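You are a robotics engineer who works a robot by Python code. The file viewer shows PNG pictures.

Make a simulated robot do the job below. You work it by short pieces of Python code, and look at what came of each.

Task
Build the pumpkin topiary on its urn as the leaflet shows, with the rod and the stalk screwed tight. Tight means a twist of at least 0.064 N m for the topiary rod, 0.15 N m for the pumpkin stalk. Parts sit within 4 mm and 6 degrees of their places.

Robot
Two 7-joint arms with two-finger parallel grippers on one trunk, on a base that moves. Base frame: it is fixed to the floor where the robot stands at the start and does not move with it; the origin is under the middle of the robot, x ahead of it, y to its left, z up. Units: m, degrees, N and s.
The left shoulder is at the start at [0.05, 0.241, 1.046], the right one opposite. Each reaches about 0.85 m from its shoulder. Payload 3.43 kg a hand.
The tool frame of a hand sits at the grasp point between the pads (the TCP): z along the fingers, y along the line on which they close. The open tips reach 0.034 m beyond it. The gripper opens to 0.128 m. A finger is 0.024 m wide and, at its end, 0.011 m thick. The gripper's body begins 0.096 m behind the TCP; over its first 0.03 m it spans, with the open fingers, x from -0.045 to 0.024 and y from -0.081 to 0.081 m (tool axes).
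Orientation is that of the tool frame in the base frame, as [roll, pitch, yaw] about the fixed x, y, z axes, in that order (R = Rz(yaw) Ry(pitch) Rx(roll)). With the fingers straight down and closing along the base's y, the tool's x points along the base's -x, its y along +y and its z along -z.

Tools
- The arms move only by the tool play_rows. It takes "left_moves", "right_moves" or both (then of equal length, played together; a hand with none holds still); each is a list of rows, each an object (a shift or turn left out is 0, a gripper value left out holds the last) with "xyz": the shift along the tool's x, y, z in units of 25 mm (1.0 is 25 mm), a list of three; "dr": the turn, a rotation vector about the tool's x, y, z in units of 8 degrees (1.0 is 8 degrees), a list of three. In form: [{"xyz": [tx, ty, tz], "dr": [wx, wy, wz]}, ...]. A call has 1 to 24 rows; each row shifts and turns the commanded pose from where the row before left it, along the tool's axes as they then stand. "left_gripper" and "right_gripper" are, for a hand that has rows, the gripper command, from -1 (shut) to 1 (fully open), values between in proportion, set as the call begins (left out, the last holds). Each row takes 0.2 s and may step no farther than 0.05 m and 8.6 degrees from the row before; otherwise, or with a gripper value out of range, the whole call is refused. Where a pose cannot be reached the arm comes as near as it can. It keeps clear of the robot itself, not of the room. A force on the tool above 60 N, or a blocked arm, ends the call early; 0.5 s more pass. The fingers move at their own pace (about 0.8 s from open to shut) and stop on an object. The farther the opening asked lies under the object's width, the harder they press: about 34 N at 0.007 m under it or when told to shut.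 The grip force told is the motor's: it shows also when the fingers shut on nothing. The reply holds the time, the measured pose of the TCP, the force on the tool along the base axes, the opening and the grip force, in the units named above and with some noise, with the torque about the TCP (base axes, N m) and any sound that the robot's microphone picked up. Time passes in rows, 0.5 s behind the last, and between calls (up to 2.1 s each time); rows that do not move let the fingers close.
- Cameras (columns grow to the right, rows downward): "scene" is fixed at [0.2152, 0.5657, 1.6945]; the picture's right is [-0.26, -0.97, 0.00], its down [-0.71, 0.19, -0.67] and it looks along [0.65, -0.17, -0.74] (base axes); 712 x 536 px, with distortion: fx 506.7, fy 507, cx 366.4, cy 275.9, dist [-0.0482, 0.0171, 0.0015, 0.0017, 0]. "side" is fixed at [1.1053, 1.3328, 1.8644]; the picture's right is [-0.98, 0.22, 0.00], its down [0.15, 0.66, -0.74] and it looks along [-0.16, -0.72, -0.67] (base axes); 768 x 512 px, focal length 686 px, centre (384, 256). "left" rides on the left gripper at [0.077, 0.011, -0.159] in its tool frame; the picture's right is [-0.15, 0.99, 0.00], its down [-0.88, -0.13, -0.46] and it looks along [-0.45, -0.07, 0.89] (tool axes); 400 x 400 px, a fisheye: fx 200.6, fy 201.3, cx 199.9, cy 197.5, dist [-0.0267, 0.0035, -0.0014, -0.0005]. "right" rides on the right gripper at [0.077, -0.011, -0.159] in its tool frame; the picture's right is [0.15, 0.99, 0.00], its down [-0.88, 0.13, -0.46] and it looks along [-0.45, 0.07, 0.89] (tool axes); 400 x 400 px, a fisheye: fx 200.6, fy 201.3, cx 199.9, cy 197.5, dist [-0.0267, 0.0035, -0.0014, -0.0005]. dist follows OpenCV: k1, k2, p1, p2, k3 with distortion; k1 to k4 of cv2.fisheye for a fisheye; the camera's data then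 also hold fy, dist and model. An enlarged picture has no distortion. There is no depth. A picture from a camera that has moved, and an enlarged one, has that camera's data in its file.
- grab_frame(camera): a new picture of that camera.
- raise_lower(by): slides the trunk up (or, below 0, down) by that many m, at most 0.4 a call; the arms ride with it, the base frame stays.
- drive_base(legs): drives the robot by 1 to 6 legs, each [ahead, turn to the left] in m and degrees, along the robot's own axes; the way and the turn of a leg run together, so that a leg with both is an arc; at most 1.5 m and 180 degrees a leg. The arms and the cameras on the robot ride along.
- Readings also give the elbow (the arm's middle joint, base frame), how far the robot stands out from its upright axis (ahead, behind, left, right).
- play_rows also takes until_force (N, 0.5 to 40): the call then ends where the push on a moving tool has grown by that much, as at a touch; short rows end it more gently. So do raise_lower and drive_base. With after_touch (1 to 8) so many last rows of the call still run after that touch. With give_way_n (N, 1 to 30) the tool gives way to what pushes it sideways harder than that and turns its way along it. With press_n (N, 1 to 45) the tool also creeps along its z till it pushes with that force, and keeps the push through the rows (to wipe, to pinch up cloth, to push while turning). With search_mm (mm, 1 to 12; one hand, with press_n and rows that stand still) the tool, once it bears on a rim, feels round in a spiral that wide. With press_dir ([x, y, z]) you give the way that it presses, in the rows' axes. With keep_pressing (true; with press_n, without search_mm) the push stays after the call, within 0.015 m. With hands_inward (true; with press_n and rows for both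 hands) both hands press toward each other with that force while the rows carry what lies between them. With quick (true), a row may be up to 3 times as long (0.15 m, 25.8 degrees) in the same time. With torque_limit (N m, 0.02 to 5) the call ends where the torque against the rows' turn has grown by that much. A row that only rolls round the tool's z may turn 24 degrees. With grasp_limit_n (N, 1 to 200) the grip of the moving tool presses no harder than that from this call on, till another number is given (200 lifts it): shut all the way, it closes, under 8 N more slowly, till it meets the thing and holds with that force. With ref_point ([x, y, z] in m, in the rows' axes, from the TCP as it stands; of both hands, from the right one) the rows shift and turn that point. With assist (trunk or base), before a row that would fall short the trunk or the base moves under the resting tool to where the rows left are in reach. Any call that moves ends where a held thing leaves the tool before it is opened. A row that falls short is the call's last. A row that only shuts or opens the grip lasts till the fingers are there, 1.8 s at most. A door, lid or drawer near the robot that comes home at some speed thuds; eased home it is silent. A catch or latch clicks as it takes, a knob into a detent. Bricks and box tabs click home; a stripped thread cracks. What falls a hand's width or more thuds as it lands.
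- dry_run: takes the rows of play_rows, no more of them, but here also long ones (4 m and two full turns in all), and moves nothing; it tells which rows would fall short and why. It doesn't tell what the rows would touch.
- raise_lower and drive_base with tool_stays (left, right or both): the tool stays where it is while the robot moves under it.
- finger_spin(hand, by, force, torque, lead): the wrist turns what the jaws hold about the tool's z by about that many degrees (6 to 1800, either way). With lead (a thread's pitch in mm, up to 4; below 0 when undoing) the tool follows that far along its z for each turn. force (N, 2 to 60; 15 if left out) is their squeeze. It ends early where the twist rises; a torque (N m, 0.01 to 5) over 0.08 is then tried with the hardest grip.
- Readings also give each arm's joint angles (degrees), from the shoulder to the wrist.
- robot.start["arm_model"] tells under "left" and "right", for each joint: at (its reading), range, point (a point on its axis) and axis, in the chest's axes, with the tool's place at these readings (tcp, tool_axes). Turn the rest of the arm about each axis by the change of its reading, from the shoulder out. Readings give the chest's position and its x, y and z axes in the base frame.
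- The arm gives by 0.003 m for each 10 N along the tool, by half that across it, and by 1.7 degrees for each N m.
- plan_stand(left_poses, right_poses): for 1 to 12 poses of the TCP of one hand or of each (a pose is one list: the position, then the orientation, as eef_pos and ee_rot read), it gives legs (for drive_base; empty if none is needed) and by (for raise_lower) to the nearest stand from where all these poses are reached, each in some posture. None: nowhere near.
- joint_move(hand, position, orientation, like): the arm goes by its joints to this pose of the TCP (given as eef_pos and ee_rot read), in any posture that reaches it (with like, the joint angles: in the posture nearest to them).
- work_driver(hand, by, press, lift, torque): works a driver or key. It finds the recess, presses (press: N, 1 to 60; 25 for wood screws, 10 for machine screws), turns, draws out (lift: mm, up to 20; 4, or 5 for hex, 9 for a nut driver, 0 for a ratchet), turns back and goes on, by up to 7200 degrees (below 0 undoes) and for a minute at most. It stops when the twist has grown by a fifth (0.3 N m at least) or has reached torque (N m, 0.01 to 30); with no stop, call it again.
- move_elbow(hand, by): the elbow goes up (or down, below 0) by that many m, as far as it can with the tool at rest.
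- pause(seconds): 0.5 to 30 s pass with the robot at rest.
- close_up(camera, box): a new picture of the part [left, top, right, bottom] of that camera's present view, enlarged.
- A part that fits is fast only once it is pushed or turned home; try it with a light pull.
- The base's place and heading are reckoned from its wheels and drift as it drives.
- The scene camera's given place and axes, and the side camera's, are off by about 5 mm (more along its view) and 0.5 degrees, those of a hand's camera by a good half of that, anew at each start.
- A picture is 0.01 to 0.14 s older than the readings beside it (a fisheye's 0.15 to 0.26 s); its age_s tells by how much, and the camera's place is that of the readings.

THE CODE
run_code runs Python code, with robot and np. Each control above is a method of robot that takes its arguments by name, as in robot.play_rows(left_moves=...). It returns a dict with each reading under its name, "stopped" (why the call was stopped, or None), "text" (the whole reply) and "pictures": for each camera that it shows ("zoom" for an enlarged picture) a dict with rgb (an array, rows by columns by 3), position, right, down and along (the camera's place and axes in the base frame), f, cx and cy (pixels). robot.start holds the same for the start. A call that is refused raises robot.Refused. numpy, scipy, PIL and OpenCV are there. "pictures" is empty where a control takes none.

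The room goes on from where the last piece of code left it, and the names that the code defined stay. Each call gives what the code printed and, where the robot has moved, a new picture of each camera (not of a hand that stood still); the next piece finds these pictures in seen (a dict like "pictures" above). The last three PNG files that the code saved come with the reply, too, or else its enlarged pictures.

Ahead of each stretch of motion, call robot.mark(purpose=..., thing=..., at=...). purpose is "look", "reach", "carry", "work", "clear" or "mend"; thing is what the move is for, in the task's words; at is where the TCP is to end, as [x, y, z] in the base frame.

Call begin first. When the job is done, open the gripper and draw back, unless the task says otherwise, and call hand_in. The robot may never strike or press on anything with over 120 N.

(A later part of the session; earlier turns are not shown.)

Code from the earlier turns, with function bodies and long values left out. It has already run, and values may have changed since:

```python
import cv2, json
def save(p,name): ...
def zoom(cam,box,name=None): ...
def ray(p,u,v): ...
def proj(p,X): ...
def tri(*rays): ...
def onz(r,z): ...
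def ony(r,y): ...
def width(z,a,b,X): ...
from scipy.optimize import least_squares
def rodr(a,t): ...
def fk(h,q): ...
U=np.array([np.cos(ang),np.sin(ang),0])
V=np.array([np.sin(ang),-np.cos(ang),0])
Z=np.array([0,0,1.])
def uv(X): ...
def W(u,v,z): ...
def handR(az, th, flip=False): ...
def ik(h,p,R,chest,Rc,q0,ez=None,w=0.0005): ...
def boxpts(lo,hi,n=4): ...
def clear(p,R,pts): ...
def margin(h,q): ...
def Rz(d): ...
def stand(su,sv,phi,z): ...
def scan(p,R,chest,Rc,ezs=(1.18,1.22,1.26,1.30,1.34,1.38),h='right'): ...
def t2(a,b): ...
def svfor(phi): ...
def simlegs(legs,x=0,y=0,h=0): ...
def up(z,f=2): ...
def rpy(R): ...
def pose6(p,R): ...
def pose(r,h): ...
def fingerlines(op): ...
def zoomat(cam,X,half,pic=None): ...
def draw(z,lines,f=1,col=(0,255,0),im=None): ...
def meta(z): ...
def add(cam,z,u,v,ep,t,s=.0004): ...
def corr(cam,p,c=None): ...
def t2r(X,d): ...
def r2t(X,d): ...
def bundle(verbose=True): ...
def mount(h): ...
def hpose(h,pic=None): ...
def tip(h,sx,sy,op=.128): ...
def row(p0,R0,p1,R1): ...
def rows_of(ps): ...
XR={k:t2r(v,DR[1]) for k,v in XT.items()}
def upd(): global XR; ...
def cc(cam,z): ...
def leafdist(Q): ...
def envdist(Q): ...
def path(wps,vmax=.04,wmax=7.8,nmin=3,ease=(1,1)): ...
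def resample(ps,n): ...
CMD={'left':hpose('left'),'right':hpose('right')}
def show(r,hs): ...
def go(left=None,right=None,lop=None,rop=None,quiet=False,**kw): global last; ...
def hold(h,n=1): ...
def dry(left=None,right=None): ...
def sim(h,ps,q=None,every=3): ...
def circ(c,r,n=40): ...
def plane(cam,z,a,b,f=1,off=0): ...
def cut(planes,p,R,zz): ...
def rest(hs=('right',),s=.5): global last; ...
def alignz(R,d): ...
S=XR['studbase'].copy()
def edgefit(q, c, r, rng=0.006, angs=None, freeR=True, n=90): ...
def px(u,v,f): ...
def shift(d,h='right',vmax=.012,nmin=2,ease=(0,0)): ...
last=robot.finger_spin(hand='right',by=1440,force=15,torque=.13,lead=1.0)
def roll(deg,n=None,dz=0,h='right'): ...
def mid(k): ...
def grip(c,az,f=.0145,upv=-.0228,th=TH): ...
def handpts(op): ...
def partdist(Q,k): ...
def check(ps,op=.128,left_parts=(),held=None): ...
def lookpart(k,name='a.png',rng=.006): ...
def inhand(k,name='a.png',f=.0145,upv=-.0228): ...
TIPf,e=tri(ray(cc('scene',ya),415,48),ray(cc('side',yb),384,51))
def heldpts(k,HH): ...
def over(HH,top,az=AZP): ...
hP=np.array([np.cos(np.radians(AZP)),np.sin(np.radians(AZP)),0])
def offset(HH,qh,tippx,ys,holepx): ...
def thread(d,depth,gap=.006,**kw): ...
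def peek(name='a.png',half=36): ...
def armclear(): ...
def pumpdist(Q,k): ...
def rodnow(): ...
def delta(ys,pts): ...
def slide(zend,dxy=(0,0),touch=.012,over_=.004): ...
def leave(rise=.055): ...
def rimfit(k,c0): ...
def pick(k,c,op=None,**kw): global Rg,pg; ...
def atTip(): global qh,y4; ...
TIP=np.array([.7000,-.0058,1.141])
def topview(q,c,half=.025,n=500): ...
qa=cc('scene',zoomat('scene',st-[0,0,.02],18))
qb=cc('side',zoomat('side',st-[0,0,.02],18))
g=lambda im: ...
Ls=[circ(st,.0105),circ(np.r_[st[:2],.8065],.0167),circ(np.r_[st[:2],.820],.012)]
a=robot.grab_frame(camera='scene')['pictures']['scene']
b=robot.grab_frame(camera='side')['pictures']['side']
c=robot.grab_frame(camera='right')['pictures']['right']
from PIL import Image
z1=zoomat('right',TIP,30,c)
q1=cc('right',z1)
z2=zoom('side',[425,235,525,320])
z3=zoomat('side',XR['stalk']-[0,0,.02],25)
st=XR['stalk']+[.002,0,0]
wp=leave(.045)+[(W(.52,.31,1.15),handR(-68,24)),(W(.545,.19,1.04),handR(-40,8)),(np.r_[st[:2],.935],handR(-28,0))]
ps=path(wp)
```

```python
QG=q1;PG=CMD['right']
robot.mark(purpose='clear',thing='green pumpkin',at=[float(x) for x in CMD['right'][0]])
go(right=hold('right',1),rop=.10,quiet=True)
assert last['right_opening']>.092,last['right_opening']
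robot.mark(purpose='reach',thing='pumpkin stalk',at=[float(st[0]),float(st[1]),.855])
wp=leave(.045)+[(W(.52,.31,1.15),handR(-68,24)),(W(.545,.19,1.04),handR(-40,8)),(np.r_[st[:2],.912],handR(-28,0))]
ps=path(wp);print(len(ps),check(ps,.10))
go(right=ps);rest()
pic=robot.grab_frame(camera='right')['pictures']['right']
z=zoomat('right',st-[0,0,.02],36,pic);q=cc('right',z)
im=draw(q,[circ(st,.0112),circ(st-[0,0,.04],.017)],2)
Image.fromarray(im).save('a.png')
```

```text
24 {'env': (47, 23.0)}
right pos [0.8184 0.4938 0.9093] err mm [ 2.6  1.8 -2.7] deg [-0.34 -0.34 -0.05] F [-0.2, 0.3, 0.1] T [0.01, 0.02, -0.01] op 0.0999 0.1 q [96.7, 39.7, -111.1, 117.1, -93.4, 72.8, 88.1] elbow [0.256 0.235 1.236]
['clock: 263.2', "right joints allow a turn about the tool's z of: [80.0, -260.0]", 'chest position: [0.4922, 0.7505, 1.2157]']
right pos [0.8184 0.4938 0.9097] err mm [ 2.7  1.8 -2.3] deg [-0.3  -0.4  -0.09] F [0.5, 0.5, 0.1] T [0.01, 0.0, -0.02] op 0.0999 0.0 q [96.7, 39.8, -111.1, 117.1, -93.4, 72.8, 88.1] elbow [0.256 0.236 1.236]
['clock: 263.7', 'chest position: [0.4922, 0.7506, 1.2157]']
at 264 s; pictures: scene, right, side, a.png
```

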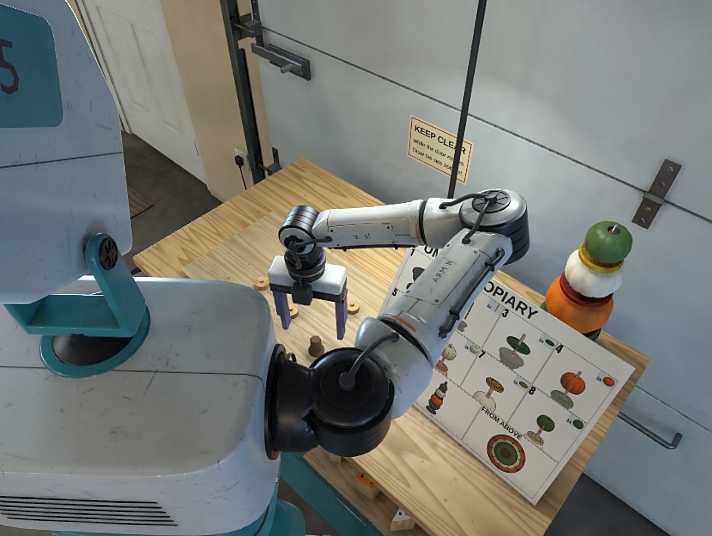

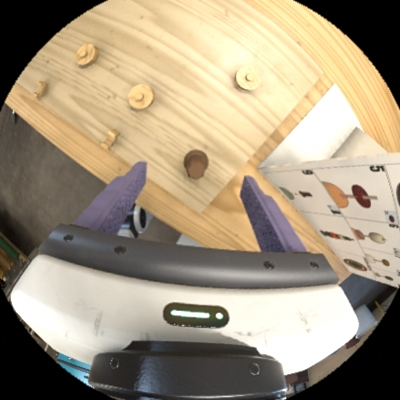

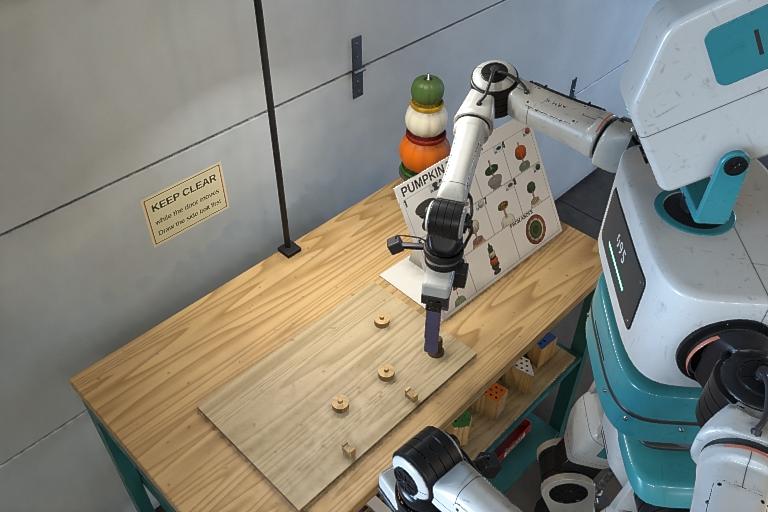

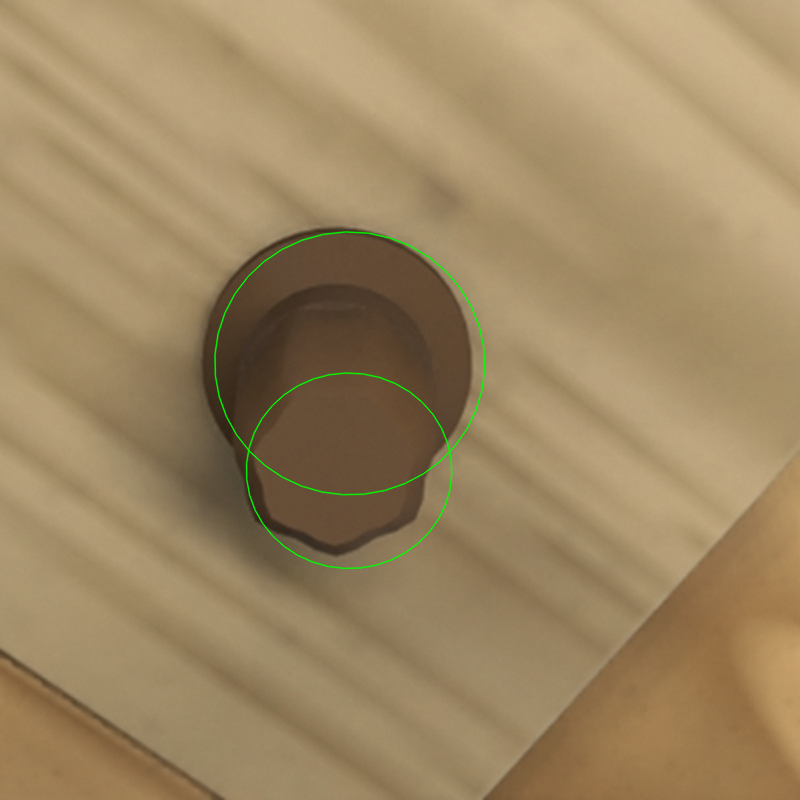

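```python
cf,rf,gf=edgefit(q,np.r_[st[:2]+[.001,.001],.8065],.0172,rng=.003,angs=np.arange(-28-110,-28+111,4));print(cf,rf,gf)
tv=topview(q,np.r_[cf[:2],.848],.018,500).astype(float)
g=tv.mean(2);lo,hi=np.percentile(g[150:350,150:350],[1,99]);e=np.clip((g-lo+12)/(hi-lo+24),0,1)*255
zs=zoomat('scene',st-[0,0,.0],40);zd=zoomat('side',st+[0,0,.0],40)
qs3=cc('side',z3);tv2=topview(qs3,np.r_[XR['stalk'][:2],.8483],.018,500).astype(float);g2=tv2.mean(2);e2=np.clip((g2-30)/(80),0,1)*255
Image.fromarray(np.hstack([e,e2]).astype(np.uint8)).save('a.png')
p,R=hpose('right');FL=[l@R.T+p for l in fingerlines(.1)]
Image.fromarray(np.hstack([draw(cc('scene',zs),FL+[circ(XR['stalk'],.011)],1)[:512],draw(cc('side',zd),FL+[circ(XR['stalk'],.011)],1)])).save('b.png')
ya=zoomat('scene',TIPf-[0,0,.06],60);yb=zoomat('side',TIPf-[0,0,.08],55)
Image.fromarray(np.hstack([draw(cc('scene',ya),[circ(TIPf,.003)],1)[:512],draw(cc('side',yb),[circ(TIPf,.003)],1)])).save('c.png')
```

```text
[0.8162 0.4935 0.8065] 0.017147841072276074 1.0
at 264 s; pictures: a.png, b.png, c.png
```

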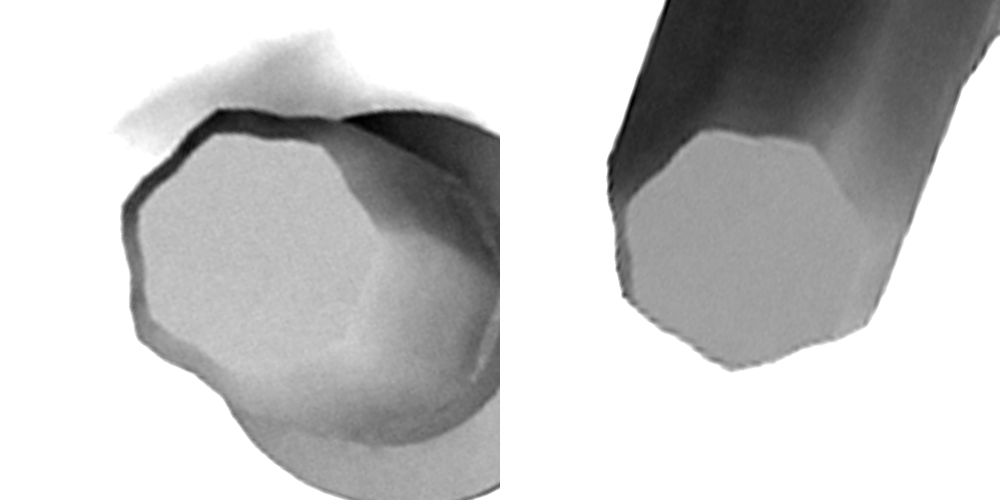

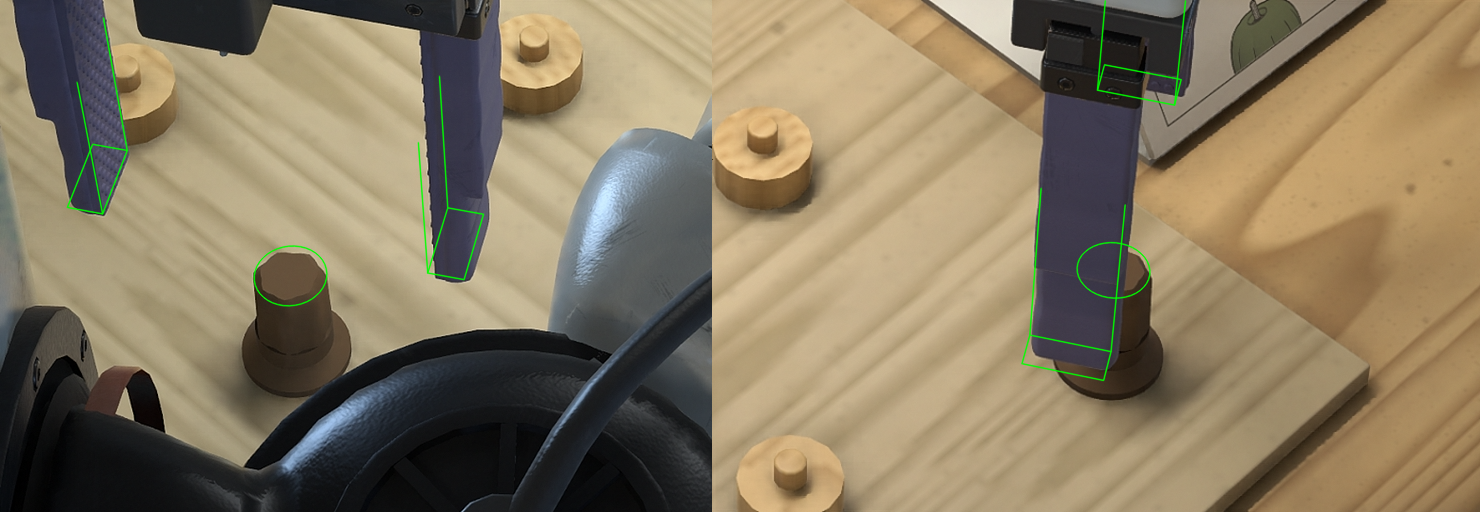

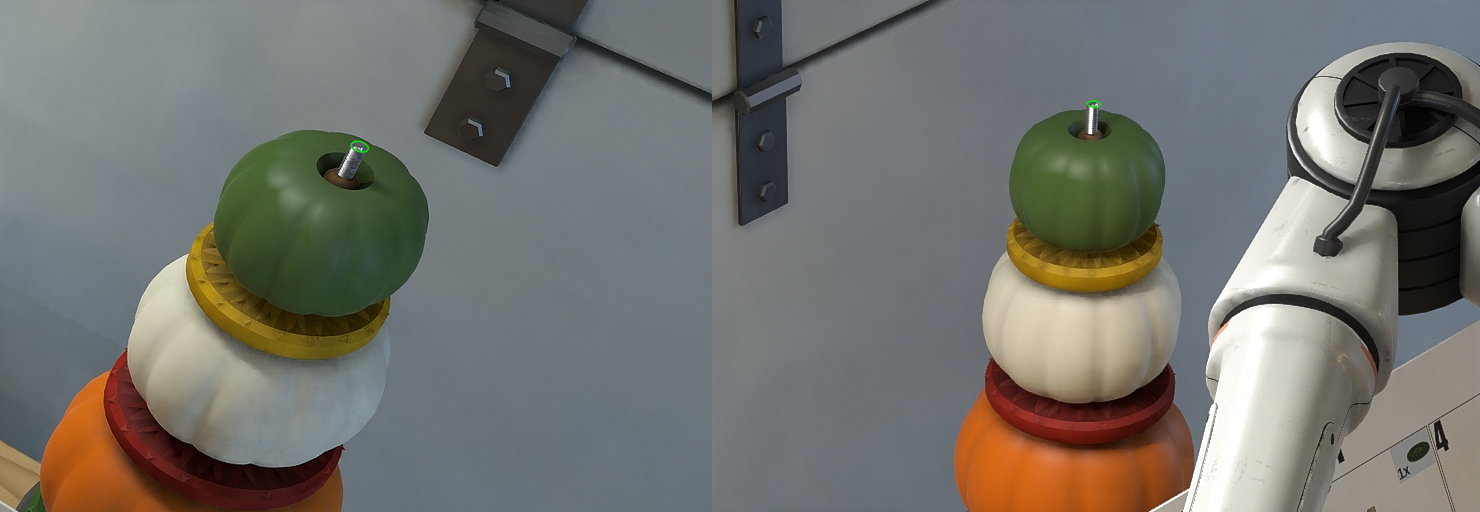

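```python
SK=np.array([.8163,.4935,.8483]);p,R=hpose('right');pc,Rc_=CMD['right']
d=np.r_[SK[:2],.8535]-p;Rg=handR(-31,0)
ps=path([(pc,Rc_),(pc+[d[0],d[1],-.022],Rg),(pc+d,Rg)],vmax=.014)
go(right=ps,rop=.042,quiet=True);rest()
pic=robot.grab_frame(camera='right')['pictures']['right'];p,R=hpose('right',pic)
z=zoomat('right',SK-[0,0,.02],40,pic);q=cc('right',z)
cf,rf,gf=edgefit(q,np.r_[SK[:2],.8065],.0172,rng=.003,angs=np.arange(-31-90,-31+91,4));print(cf,rf,gf,'in tool',(R.T@(cf-p)*1000).round(1))
FL=[l@R.T+p for l in fingerlines(last['right_opening'])]
Image.fromarray(draw(q,FL+[circ(cf,rf),circ(np.r_[cf[:2],.848],.0093)],2)).save('a.png')
zs=zoomat('scene',st,40);zd=zoomat('side',st,40)
Image.fromarray(np.hstack([draw(cc('scene',zs),FL,1)[:512],draw(cc('side',zd),FL,1)])).save('b.png')
```

```text
right pos [0.8131 0.4916 0.8568] err mm [-0.5 -0.   1. ] deg [ 0.16 -0.03 -0.08] F [-0.1, -0.1, -0.3] T [0.02, -0.02, 0.02] op 0.0423 0.0 q [90.7, 38.4, -115.1, 114.0, -100.0, 67.2, 91.6] elbow [0.263 0.236 1.21 ]
['clock: 266.2', 'chest position: [0.4922, 0.7506, 1.2162]']
[0.8129 0.4937 0.8065] 0.017162465819444955 0.8260869565217391 in tool [-1.1 -1.6 50.4]
at 266 s; pictures: scene, right, side, a.png, b.png
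```

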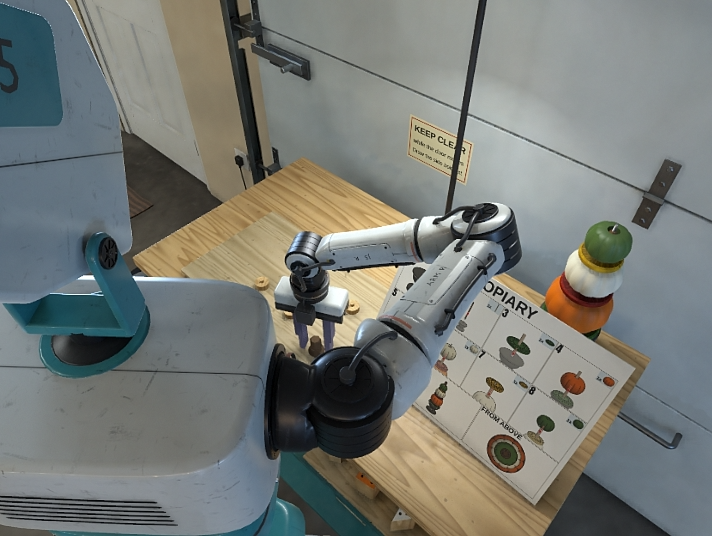

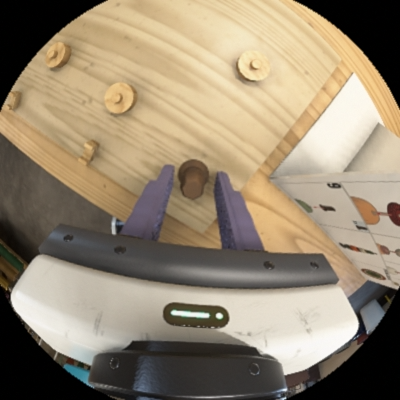

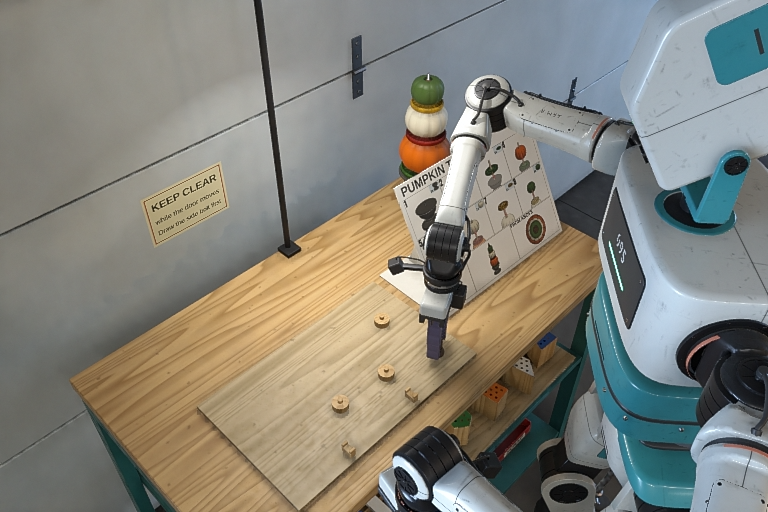

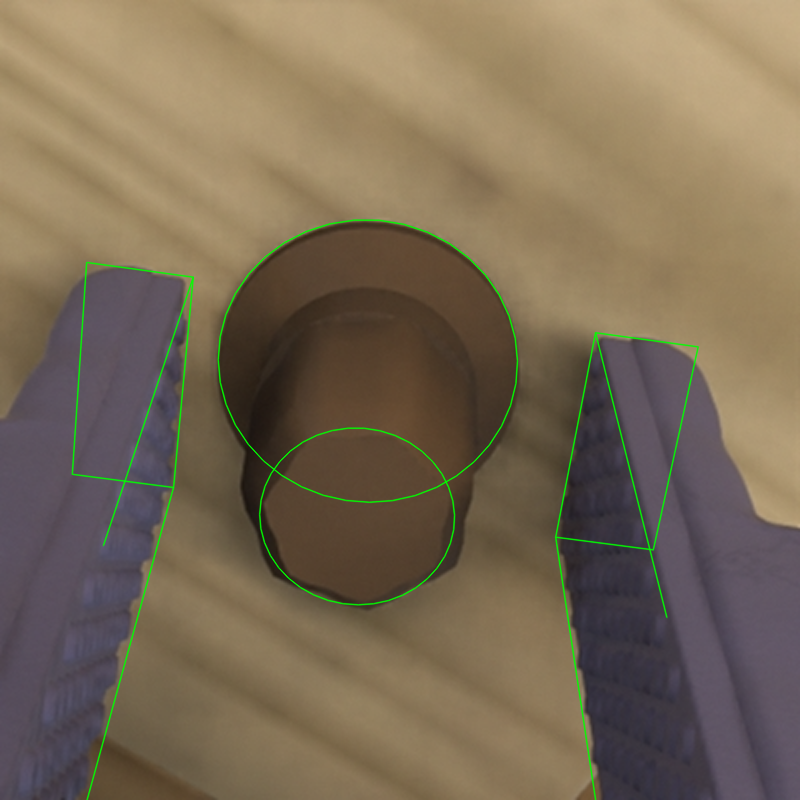

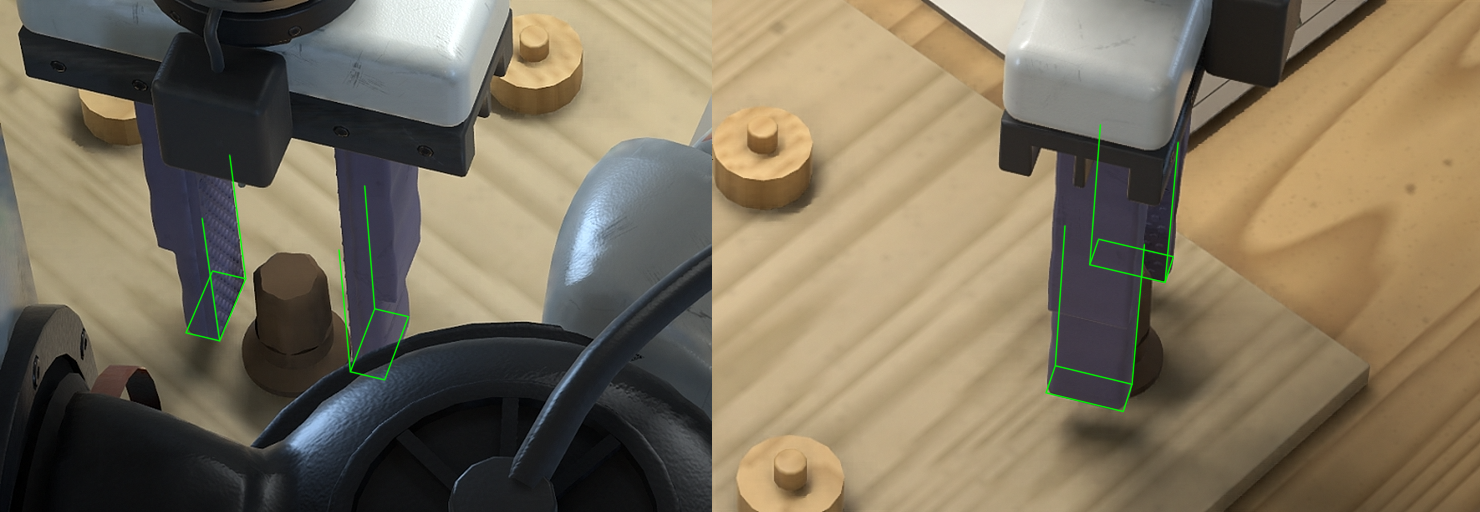

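```python
ps=shift([-.0001,.0018,-.003],nmin=1);ps=ps+[ps[-1]]*3
go(right=ps,rop=0,grasp_limit_n=200)
pic=robot.grab_frame(camera='right')['pictures']['right'];p,R=hpose('right',pic)
z=zoomat('right',SK-[0,0,.02],40,pic);q=cc('right',z)
cf,rf,gf=edgefit(q,np.r_[p[:2],.8065],.0172,rng=.003,angs=np.arange(-31-45,-31+46,3),freeR=False);print(cf,rf,gf,'in tool',(R.T@(cf-p)*1000).round(1))
FL=[l@R.T+p for l in fingerlines(last['right_opening'])]
Image.fromarray(draw(q,FL+[circ(cf,rf),circ(np.r_[cf[:2],.848],.0093)],2)).save('a.png')
Z0=z;HS=R.T@(cf-p);AS=R.T@(-Z)
p0,R0=CMD['right']
wp=[(p0,R0),(p0+[0,0,.04],R0),(W(.55,.19,1.04),handR(-20,0)),(W(.52,.31,1.16),handR(0,0)),(W(.39,.385,1.212),handR(35,0)),(np.r_[TIPf[:2],1.212]+.03*U,handR(75,0)),(np.r_[TIPf[:2]+[.001,0],1.204],handR(88,0))]
ps=path(wp);print(len(ps),uv(TIPf),check(ps,.025,held=circ(np.array([0,0,.048]),.017)),dry(right=ps));sim('right',ps,every=2)
```

```text
right pos [0.8145 0.494  0.8543] err mm [1.  0.5 1.5] deg [ 0.07 -0.16 -0.03] F [0.3, -0.1, 1.8] T [-0.03, -0.01, 0.01] op 0.0243 33.4 q [90.4, 38.0, -115.1, 113.9, -100.5, 67.0, 92.1] elbow [0.265 0.236 1.209]
['clock: 267.1', "right joints allow a turn about the tool's z of: [80.0, -260.0]", 'chest position: [0.4922, 0.7506, 1.2163]']
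[0.8138 0.4946 0.8065] 0.0172 1.0 in tool [-1.  -0.  47.8]
25 [0.1467 0.4785 1.1407] {'env': (58, 0.0)} every row is in reach
0 [  90.   38. -115.  114. -100.   67.   92.] 0.0 [0.27 0.24 1.21] [ 14. 113. 102.  99.]
2 [  95.   39. -113.  117.  -96.   71.   91.] 0.0 [0.26 0.24 1.23] [ 28. 130. 121. 117.]
4 [ 102.   40. -107.  113.  -85.   78.   82.] 0.0 [0.25 0.23 1.26] [ 48. 150. 156. 149.]
6 [ 107.   39. -102.  103.  -77.   86.   66.] 0.0 [0.25 0.23 1.29] [ 59. 165. 185. 173.]
8 [111.  40. -99.  92. -74.  94.  48.] 0.0 [0.25 0.22 1.3 ] [ 49. 188. 204. 192.]
10 [114.  39. -97.  78. -73. 102.  26.] 0.0 [0.25 0.22 1.32] [ 70. 216. 215. 205.]
12 [117.  42. -96.  69. -75. 108.   0.] 0.0 [0.23 0.22 1.32] [ 96. 171. 169. 213.]
14 [120.  48. -96.  67. -78. 112. -23.] 0.0 [0.2  0.21 1.33] [109. 160. 158. 214.]
16 [121.  54. -97.  62. -82. 115. -49.] 0.0 [0.16 0.21 1.32] [113. 169. 167. 209.]
18 [ 125.   57. -103.   53.  -85.  115.  -75.] 0.0 [0.14 0.2  1.32] [123. 204. 202. 213.]
20 [ 126.   56. -106.   38.  -90.  115. -105.] 0.0 [0.15 0.2  1.32] [142. 193. 191. 216.]
22 [ 127.   56. -108.   26.  -93.  114. -132.] 0.0 [0.15 0.2  1.33] [154. 182. 180. 218.]
24 [ 127.   57. -108.   27.  -94.  113. -139.] 0.0 [0.14 0.2  1.32] [155. 183. 181. 216.]
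at 267 s; pictures: scene, right, side, a.png
```

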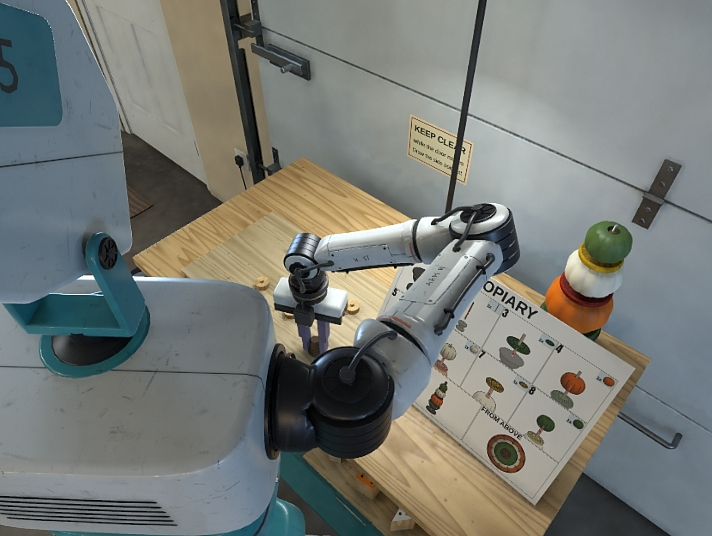

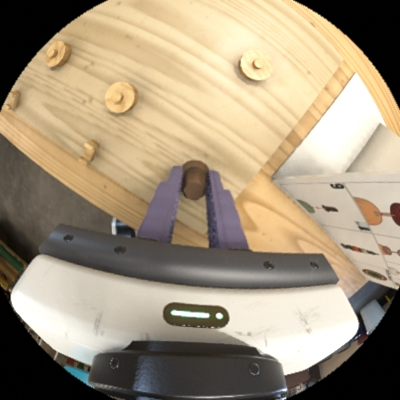

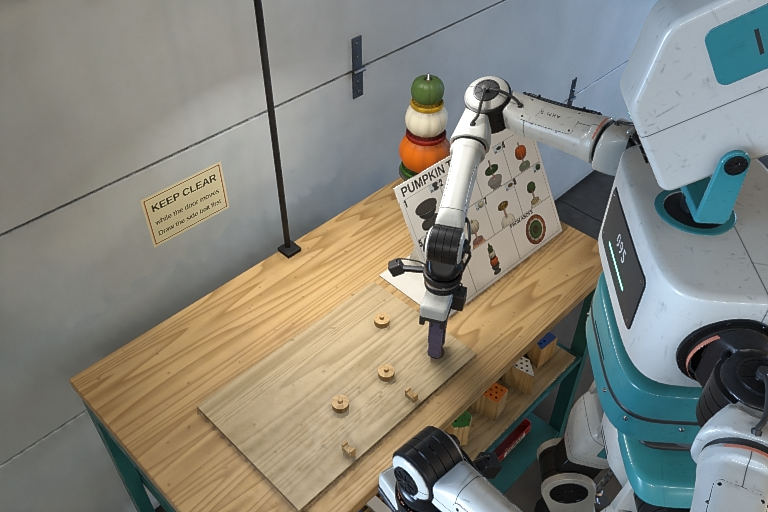

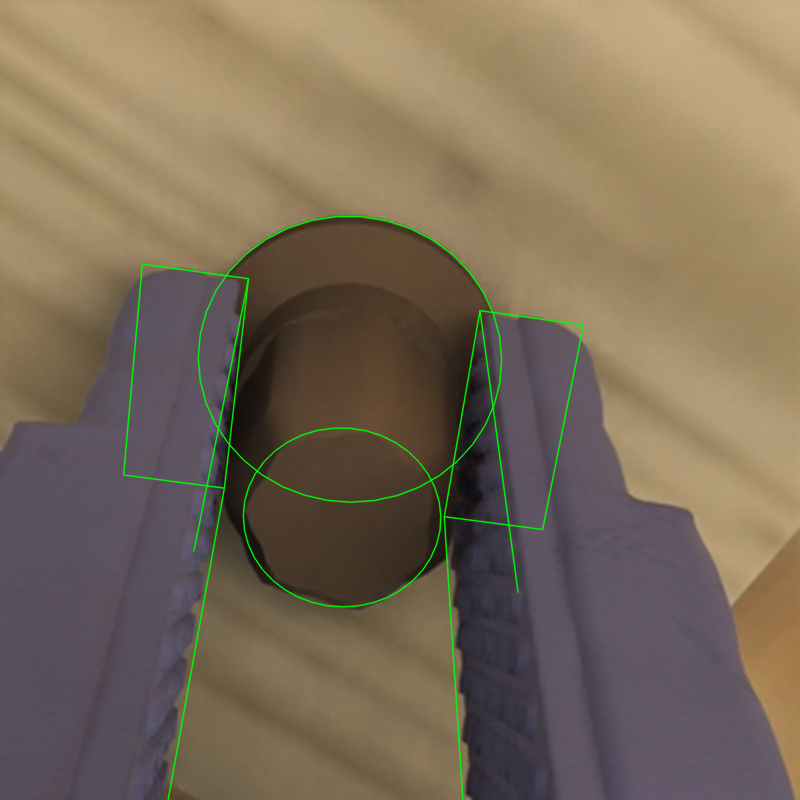

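```python
YA0=zoomat('scene',TIPf,40);YB0=zoomat('side',TIPf,40)
robot.mark(purpose='carry',thing='pumpkin stalk',at=[float(TIPf[0]),float(TIPf[1]),1.178])
go(right=ps,quiet=True);rest()
def look3(half=50):
    global z,q,ya,yb,p,R,pic
    pic=robot.grab_frame(camera='right')['pictures']['right'];p,R=hpose('right',pic)
    z=zoomat('right',p+R@HS,half,pic);q=cc('right',z);ya=zoomat('scene',TIPf,40);yb=zoomat('side',TIPf,40)
    L=[circ(p+R@HS,.0172),circ(TIPf,.003)]
    Image.fromarray(draw(q,L+[circ(np.r_[TIPf[:2],1.10],.0365)],2)).save('a.png')
    Image.fromarray(draw(cc('scene',ya),L,1)).save('b.png');Image.fromarray(draw(cc('side',yb),L,2)).save('c.png')
look3();print(p+R@HS)
```

```text
right pos [ 0.6975 -0.0052  1.204 ] err mm [0.3 0.5 0. ] deg [ 0.07  0.01 -0.17] F [-0.5, -0.2, -0.6] T [0.0, 0.02, 0.04] op 0.0243 34.2 q [128.7, 56.6, -113.5, 26.4, -89.9, 112.5, -139.3] elbow [0.144 0.201 1.328]
['clock: 272.9', 'chest position: [0.4922, 0.7505, 1.2159]']
[ 0.6974 -0.0061  1.1562]
at 273 s; pictures: scene, right, side, a.png, b.png, c.png
```

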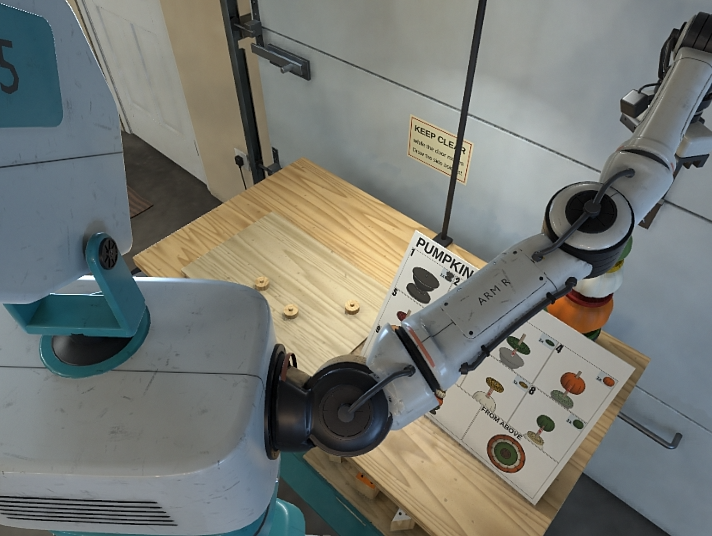

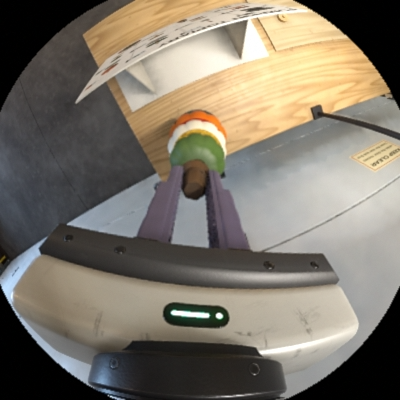

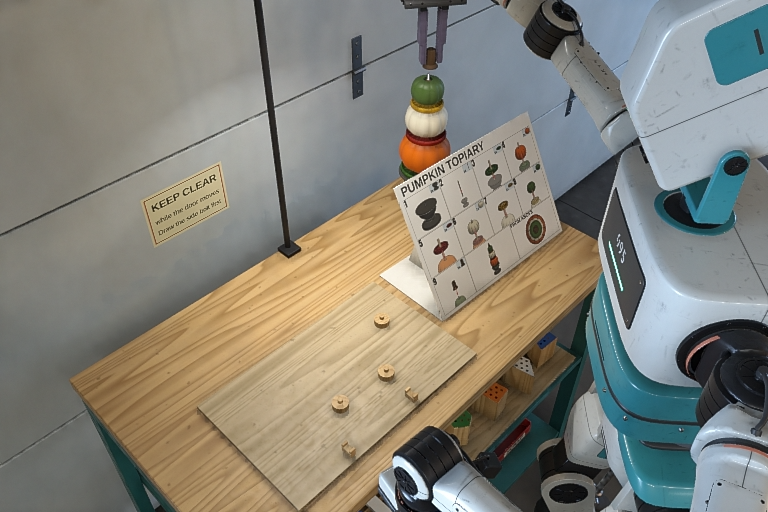

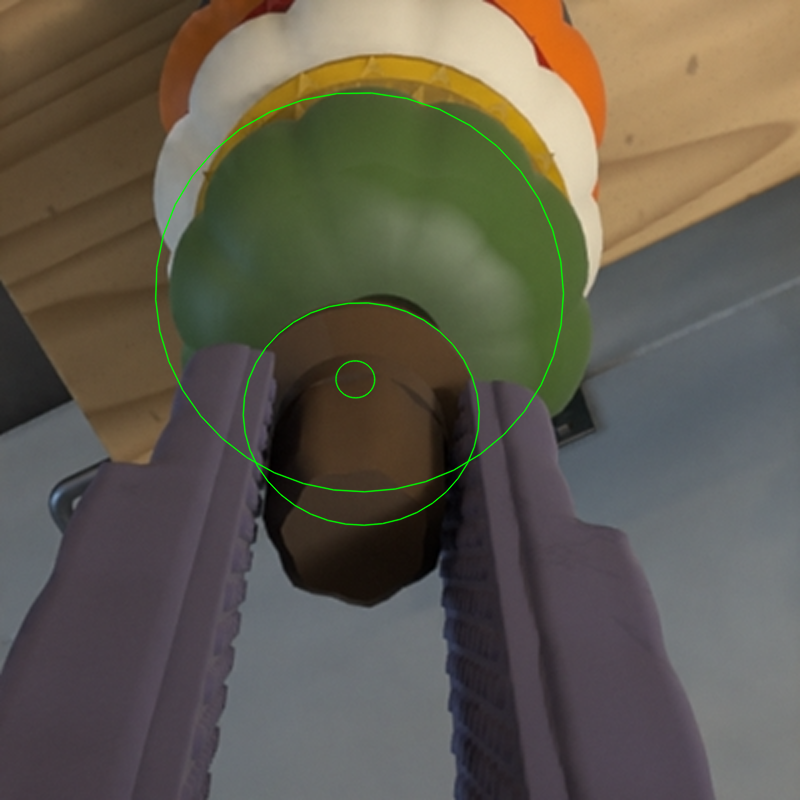

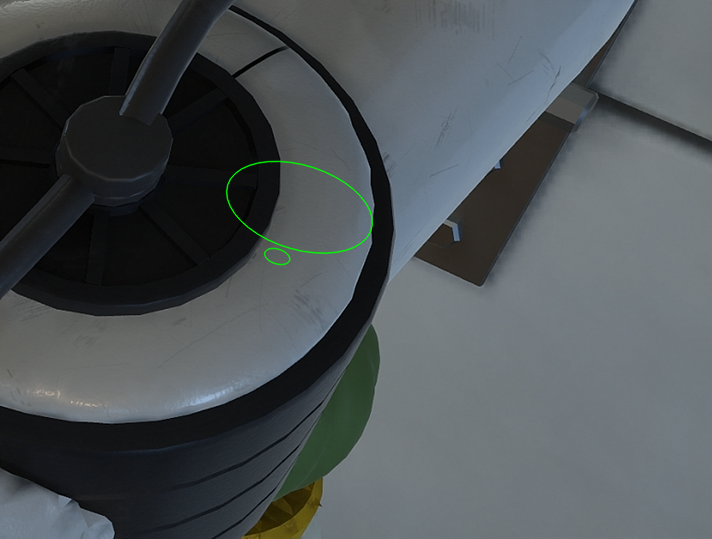

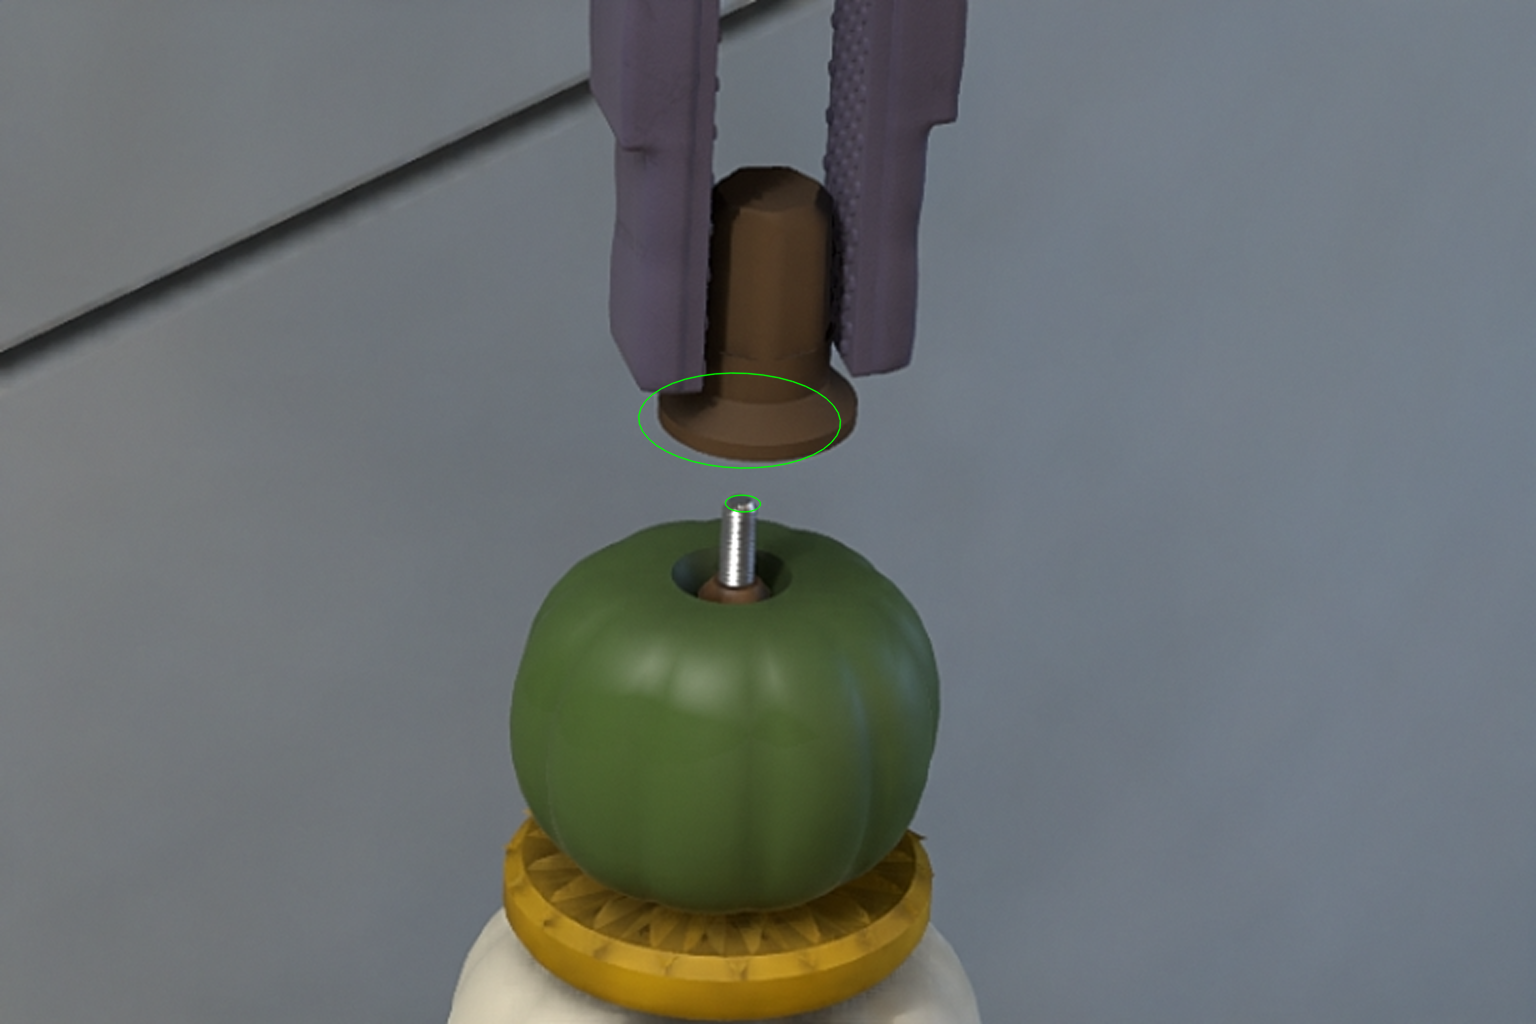

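```python
qa,qb=cc('scene',YA0),cc('side',YB0)
ca=edgefit(qa,np.r_[TIPf[:2],1.127],.0103,rng=.002,angs=np.arange(0,360,4));cb=edgefit(qb,np.r_[TIPf[:2]+[.001,0],1.127],.0103,rng=.002,angs=np.arange(0,360,4));print(ca,cb)
BC,e=tri(ray(qa,*proj(qa,ca[0])[0]),ray(qb,*proj(qb,cb[0])[0]));print('bore',BC,e)
def crop(qq,X,L,h=45,f=6):
    u,v=proj(qq,X)[0];im=draw(qq,L,f);u0,v0=int(u-h),int(v-h);print(u0,v0);return im[v0*f:(v0+2*h)*f,u0*f:(u0+2*h)*f]
Image.fromarray(np.hstack([crop(qq,TIPf-[0,0,.008],[circ(BC,cb[1]),circ(TIPf,.002)],55) for qq in(qa,qb)])).save('a.png')
Image.fromarray(crop(q,p+R@HS+[0,.012,0],[],70)).save('b.png')
qd=cc('side',yb);fl=edgefit(qd,p+R@HS+[-.003,0,.001],.0171,rng=.002,angs=np.arange(73-90,73+91,4),freeR=False);print(fl)
Image.fromarray(crop(qd,fl[0],[circ(fl[0],.0171)],70)).save('c.png')
```

```text
(array([ 0.6975, -0.0065,  1.127 ]), np.float64(0.010453925759175114), 0.9333333333333333) (array([ 0.6973, -0.0065,  1.127 ]), np.float64(0.010371153223487488), 0.8444444444444444)
bore [ 0.6974 -0.0064  1.1271] [3.5245831892079906e-05, 3.524583189224206e-05]
209 224
314 217
114 98
(array([ 0.6945, -0.0056,  1.1572]), np.float64(0.0171), 1.0)
308 136
at 273 s; pictures: a.png, b.png, c.png
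```

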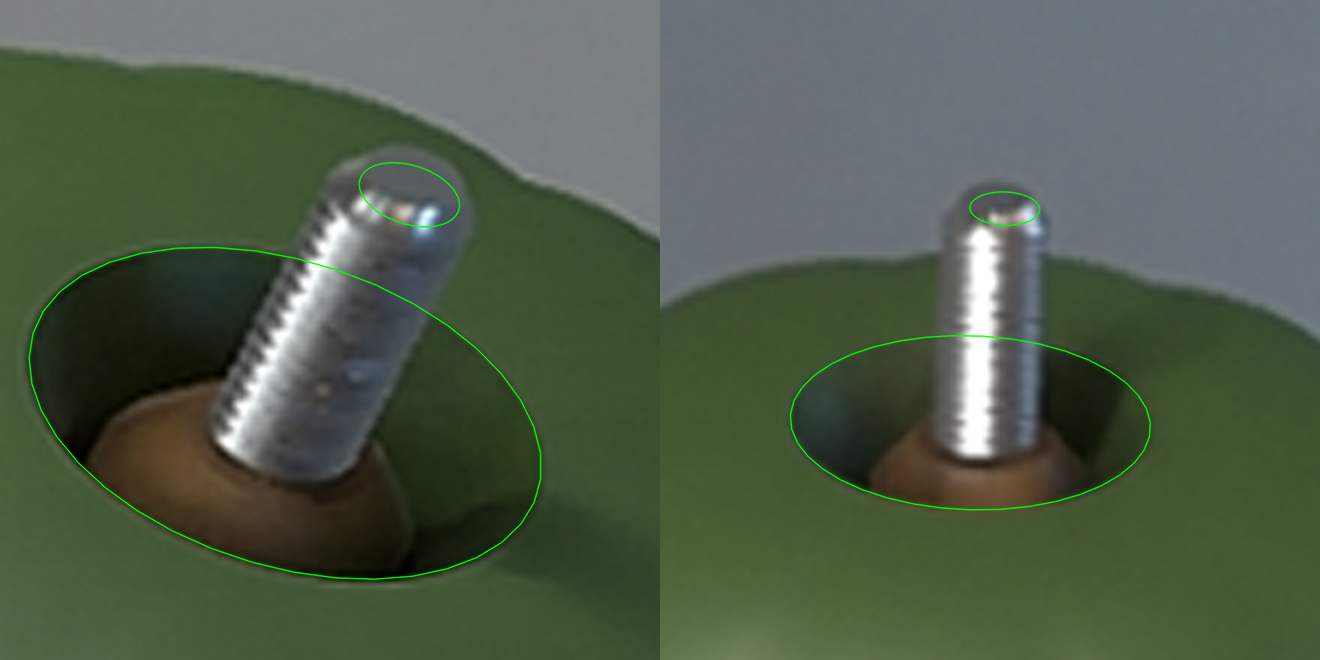

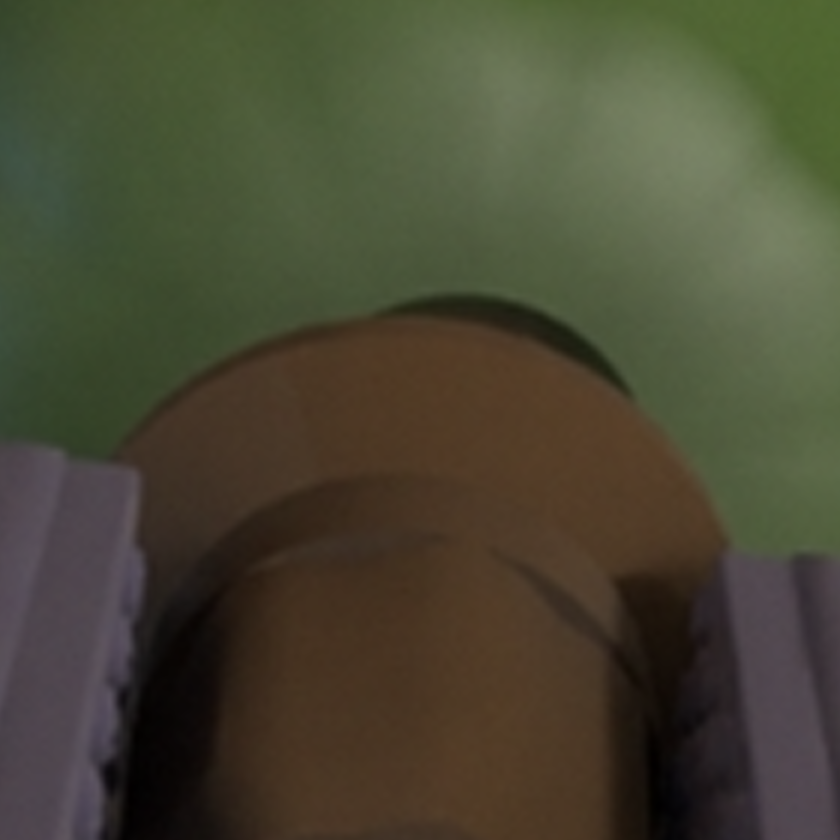

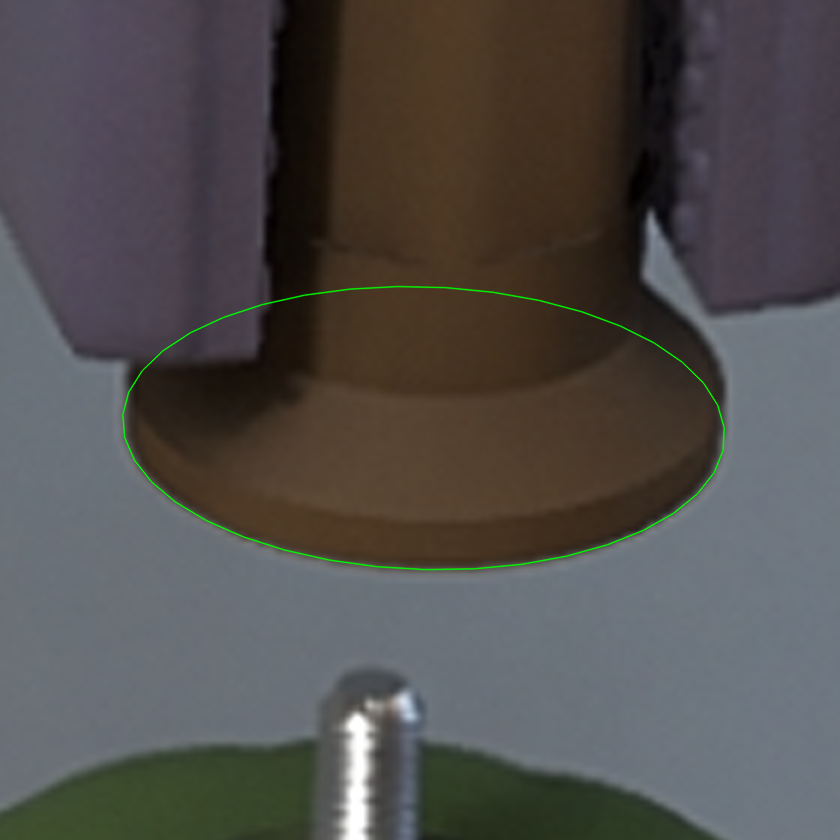

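```python
def P6(u,v,u0,v0): a_,b_=px(u,v,6);return a_+u0,b_+v0
TS,e=tri(ray(qa,*P6(405,176,209,224)),ray(qb,*P6(337,197,314,217)));print('stud top',TS,e)
arc=np.array([onz(ray(q,*P6(u,v,114,98)),1.1271) for u,v in[(380,313),(420,299),(465,294),(510,300),(560,323),(600,355),(632,395)]])
s=least_squares(lambda x:np.linalg.norm(arc[:,:2]-x,axis=1)-.0104,BC[:2]+[.003,0]);print(s.x,s.fun*1000)
dd=np.r_[BC[:2]-s.x,0];print('true-reading',dd*1000)
cf,rf,gf=edgefit(q,p+R@HS,.0171,rng=.0012,angs=np.arange(88-55,88+56,3),freeR=False);print(cf,gf,R.T@(cf-p))
o=np.array(q['position']);r1=(o+dd,(cf-o)/np.linalg.norm(cf-o));F,e=tri(r1,ray(qd,*proj(qd,fl[0])[0]));print('flange',F,e,'move',(TS-F)*1000)
```

```text
stud top [ 0.6967 -0.0056  1.1415] [0.00010954403967683255, 0.0001095440396767975]
[ 0.7003 -0.0062] [-0.0489  0.0047  0.0536  0.0641 -0.0565 -0.0763  0.0539]
true-reading [-2.9014 -0.2057  0.    ]
[ 0.6973 -0.0058  1.1562] 0.8648648648648649 [-0.0007 -0.0001  0.0478]
flange [ 0.6944 -0.0057  1.1572] [6.399181552657751e-05, 6.399181552640748e-05] move [  2.2456   0.0617 -15.6828]
at 273 s; pictures: none, as the robot has not moved
```

```python
PH=CMD['right'];ZH=hpose('right')[0][2]
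pc,Rc_=CMD['right'];dxy=np.array([.0023,.0001,0])
ps=[(pc,Rc_),(pc+dxy*.6-[0,0,.003],Rc_),(pc+dxy-[0,0,.008],Rc_)]+[(pc+dxy-[0,0,k],Rc_) for k in(.012,.015,.018,.021,.024,.0265,.029,.0315)]
go(right=ps,until_force=5);print('down',ZH-hpose('right')[0][2])
look3()
```

```text
right pos [ 0.6998 -0.0042  1.1792] err mm [0.3 1.5 6.7] deg [ 0.07  0.09 -0.13] F [0.0, -1.3, 0.8] T [-0.01, 0.01, -0.01] op 0.024 33.7 q [127.6, 61.1, -112.8, 34.3, -89.3, 110.3, -135.0] elbow [0.124 0.199 1.311]
['clock: 275.3', "right joints allow a turn about the tool's z of: [300.0, -30.0]", 'chest position: [0.4922, 0.7505, 1.2158]', "stopped in row 10 (right hand): the force on the tool changed by as much as was asked; the commanded pose now lies on the row's line, as far along as the tool got"]
down 0.02482255492235219
at 275 s; pictures: scene, right, side, a.png, b.png, c.png
```

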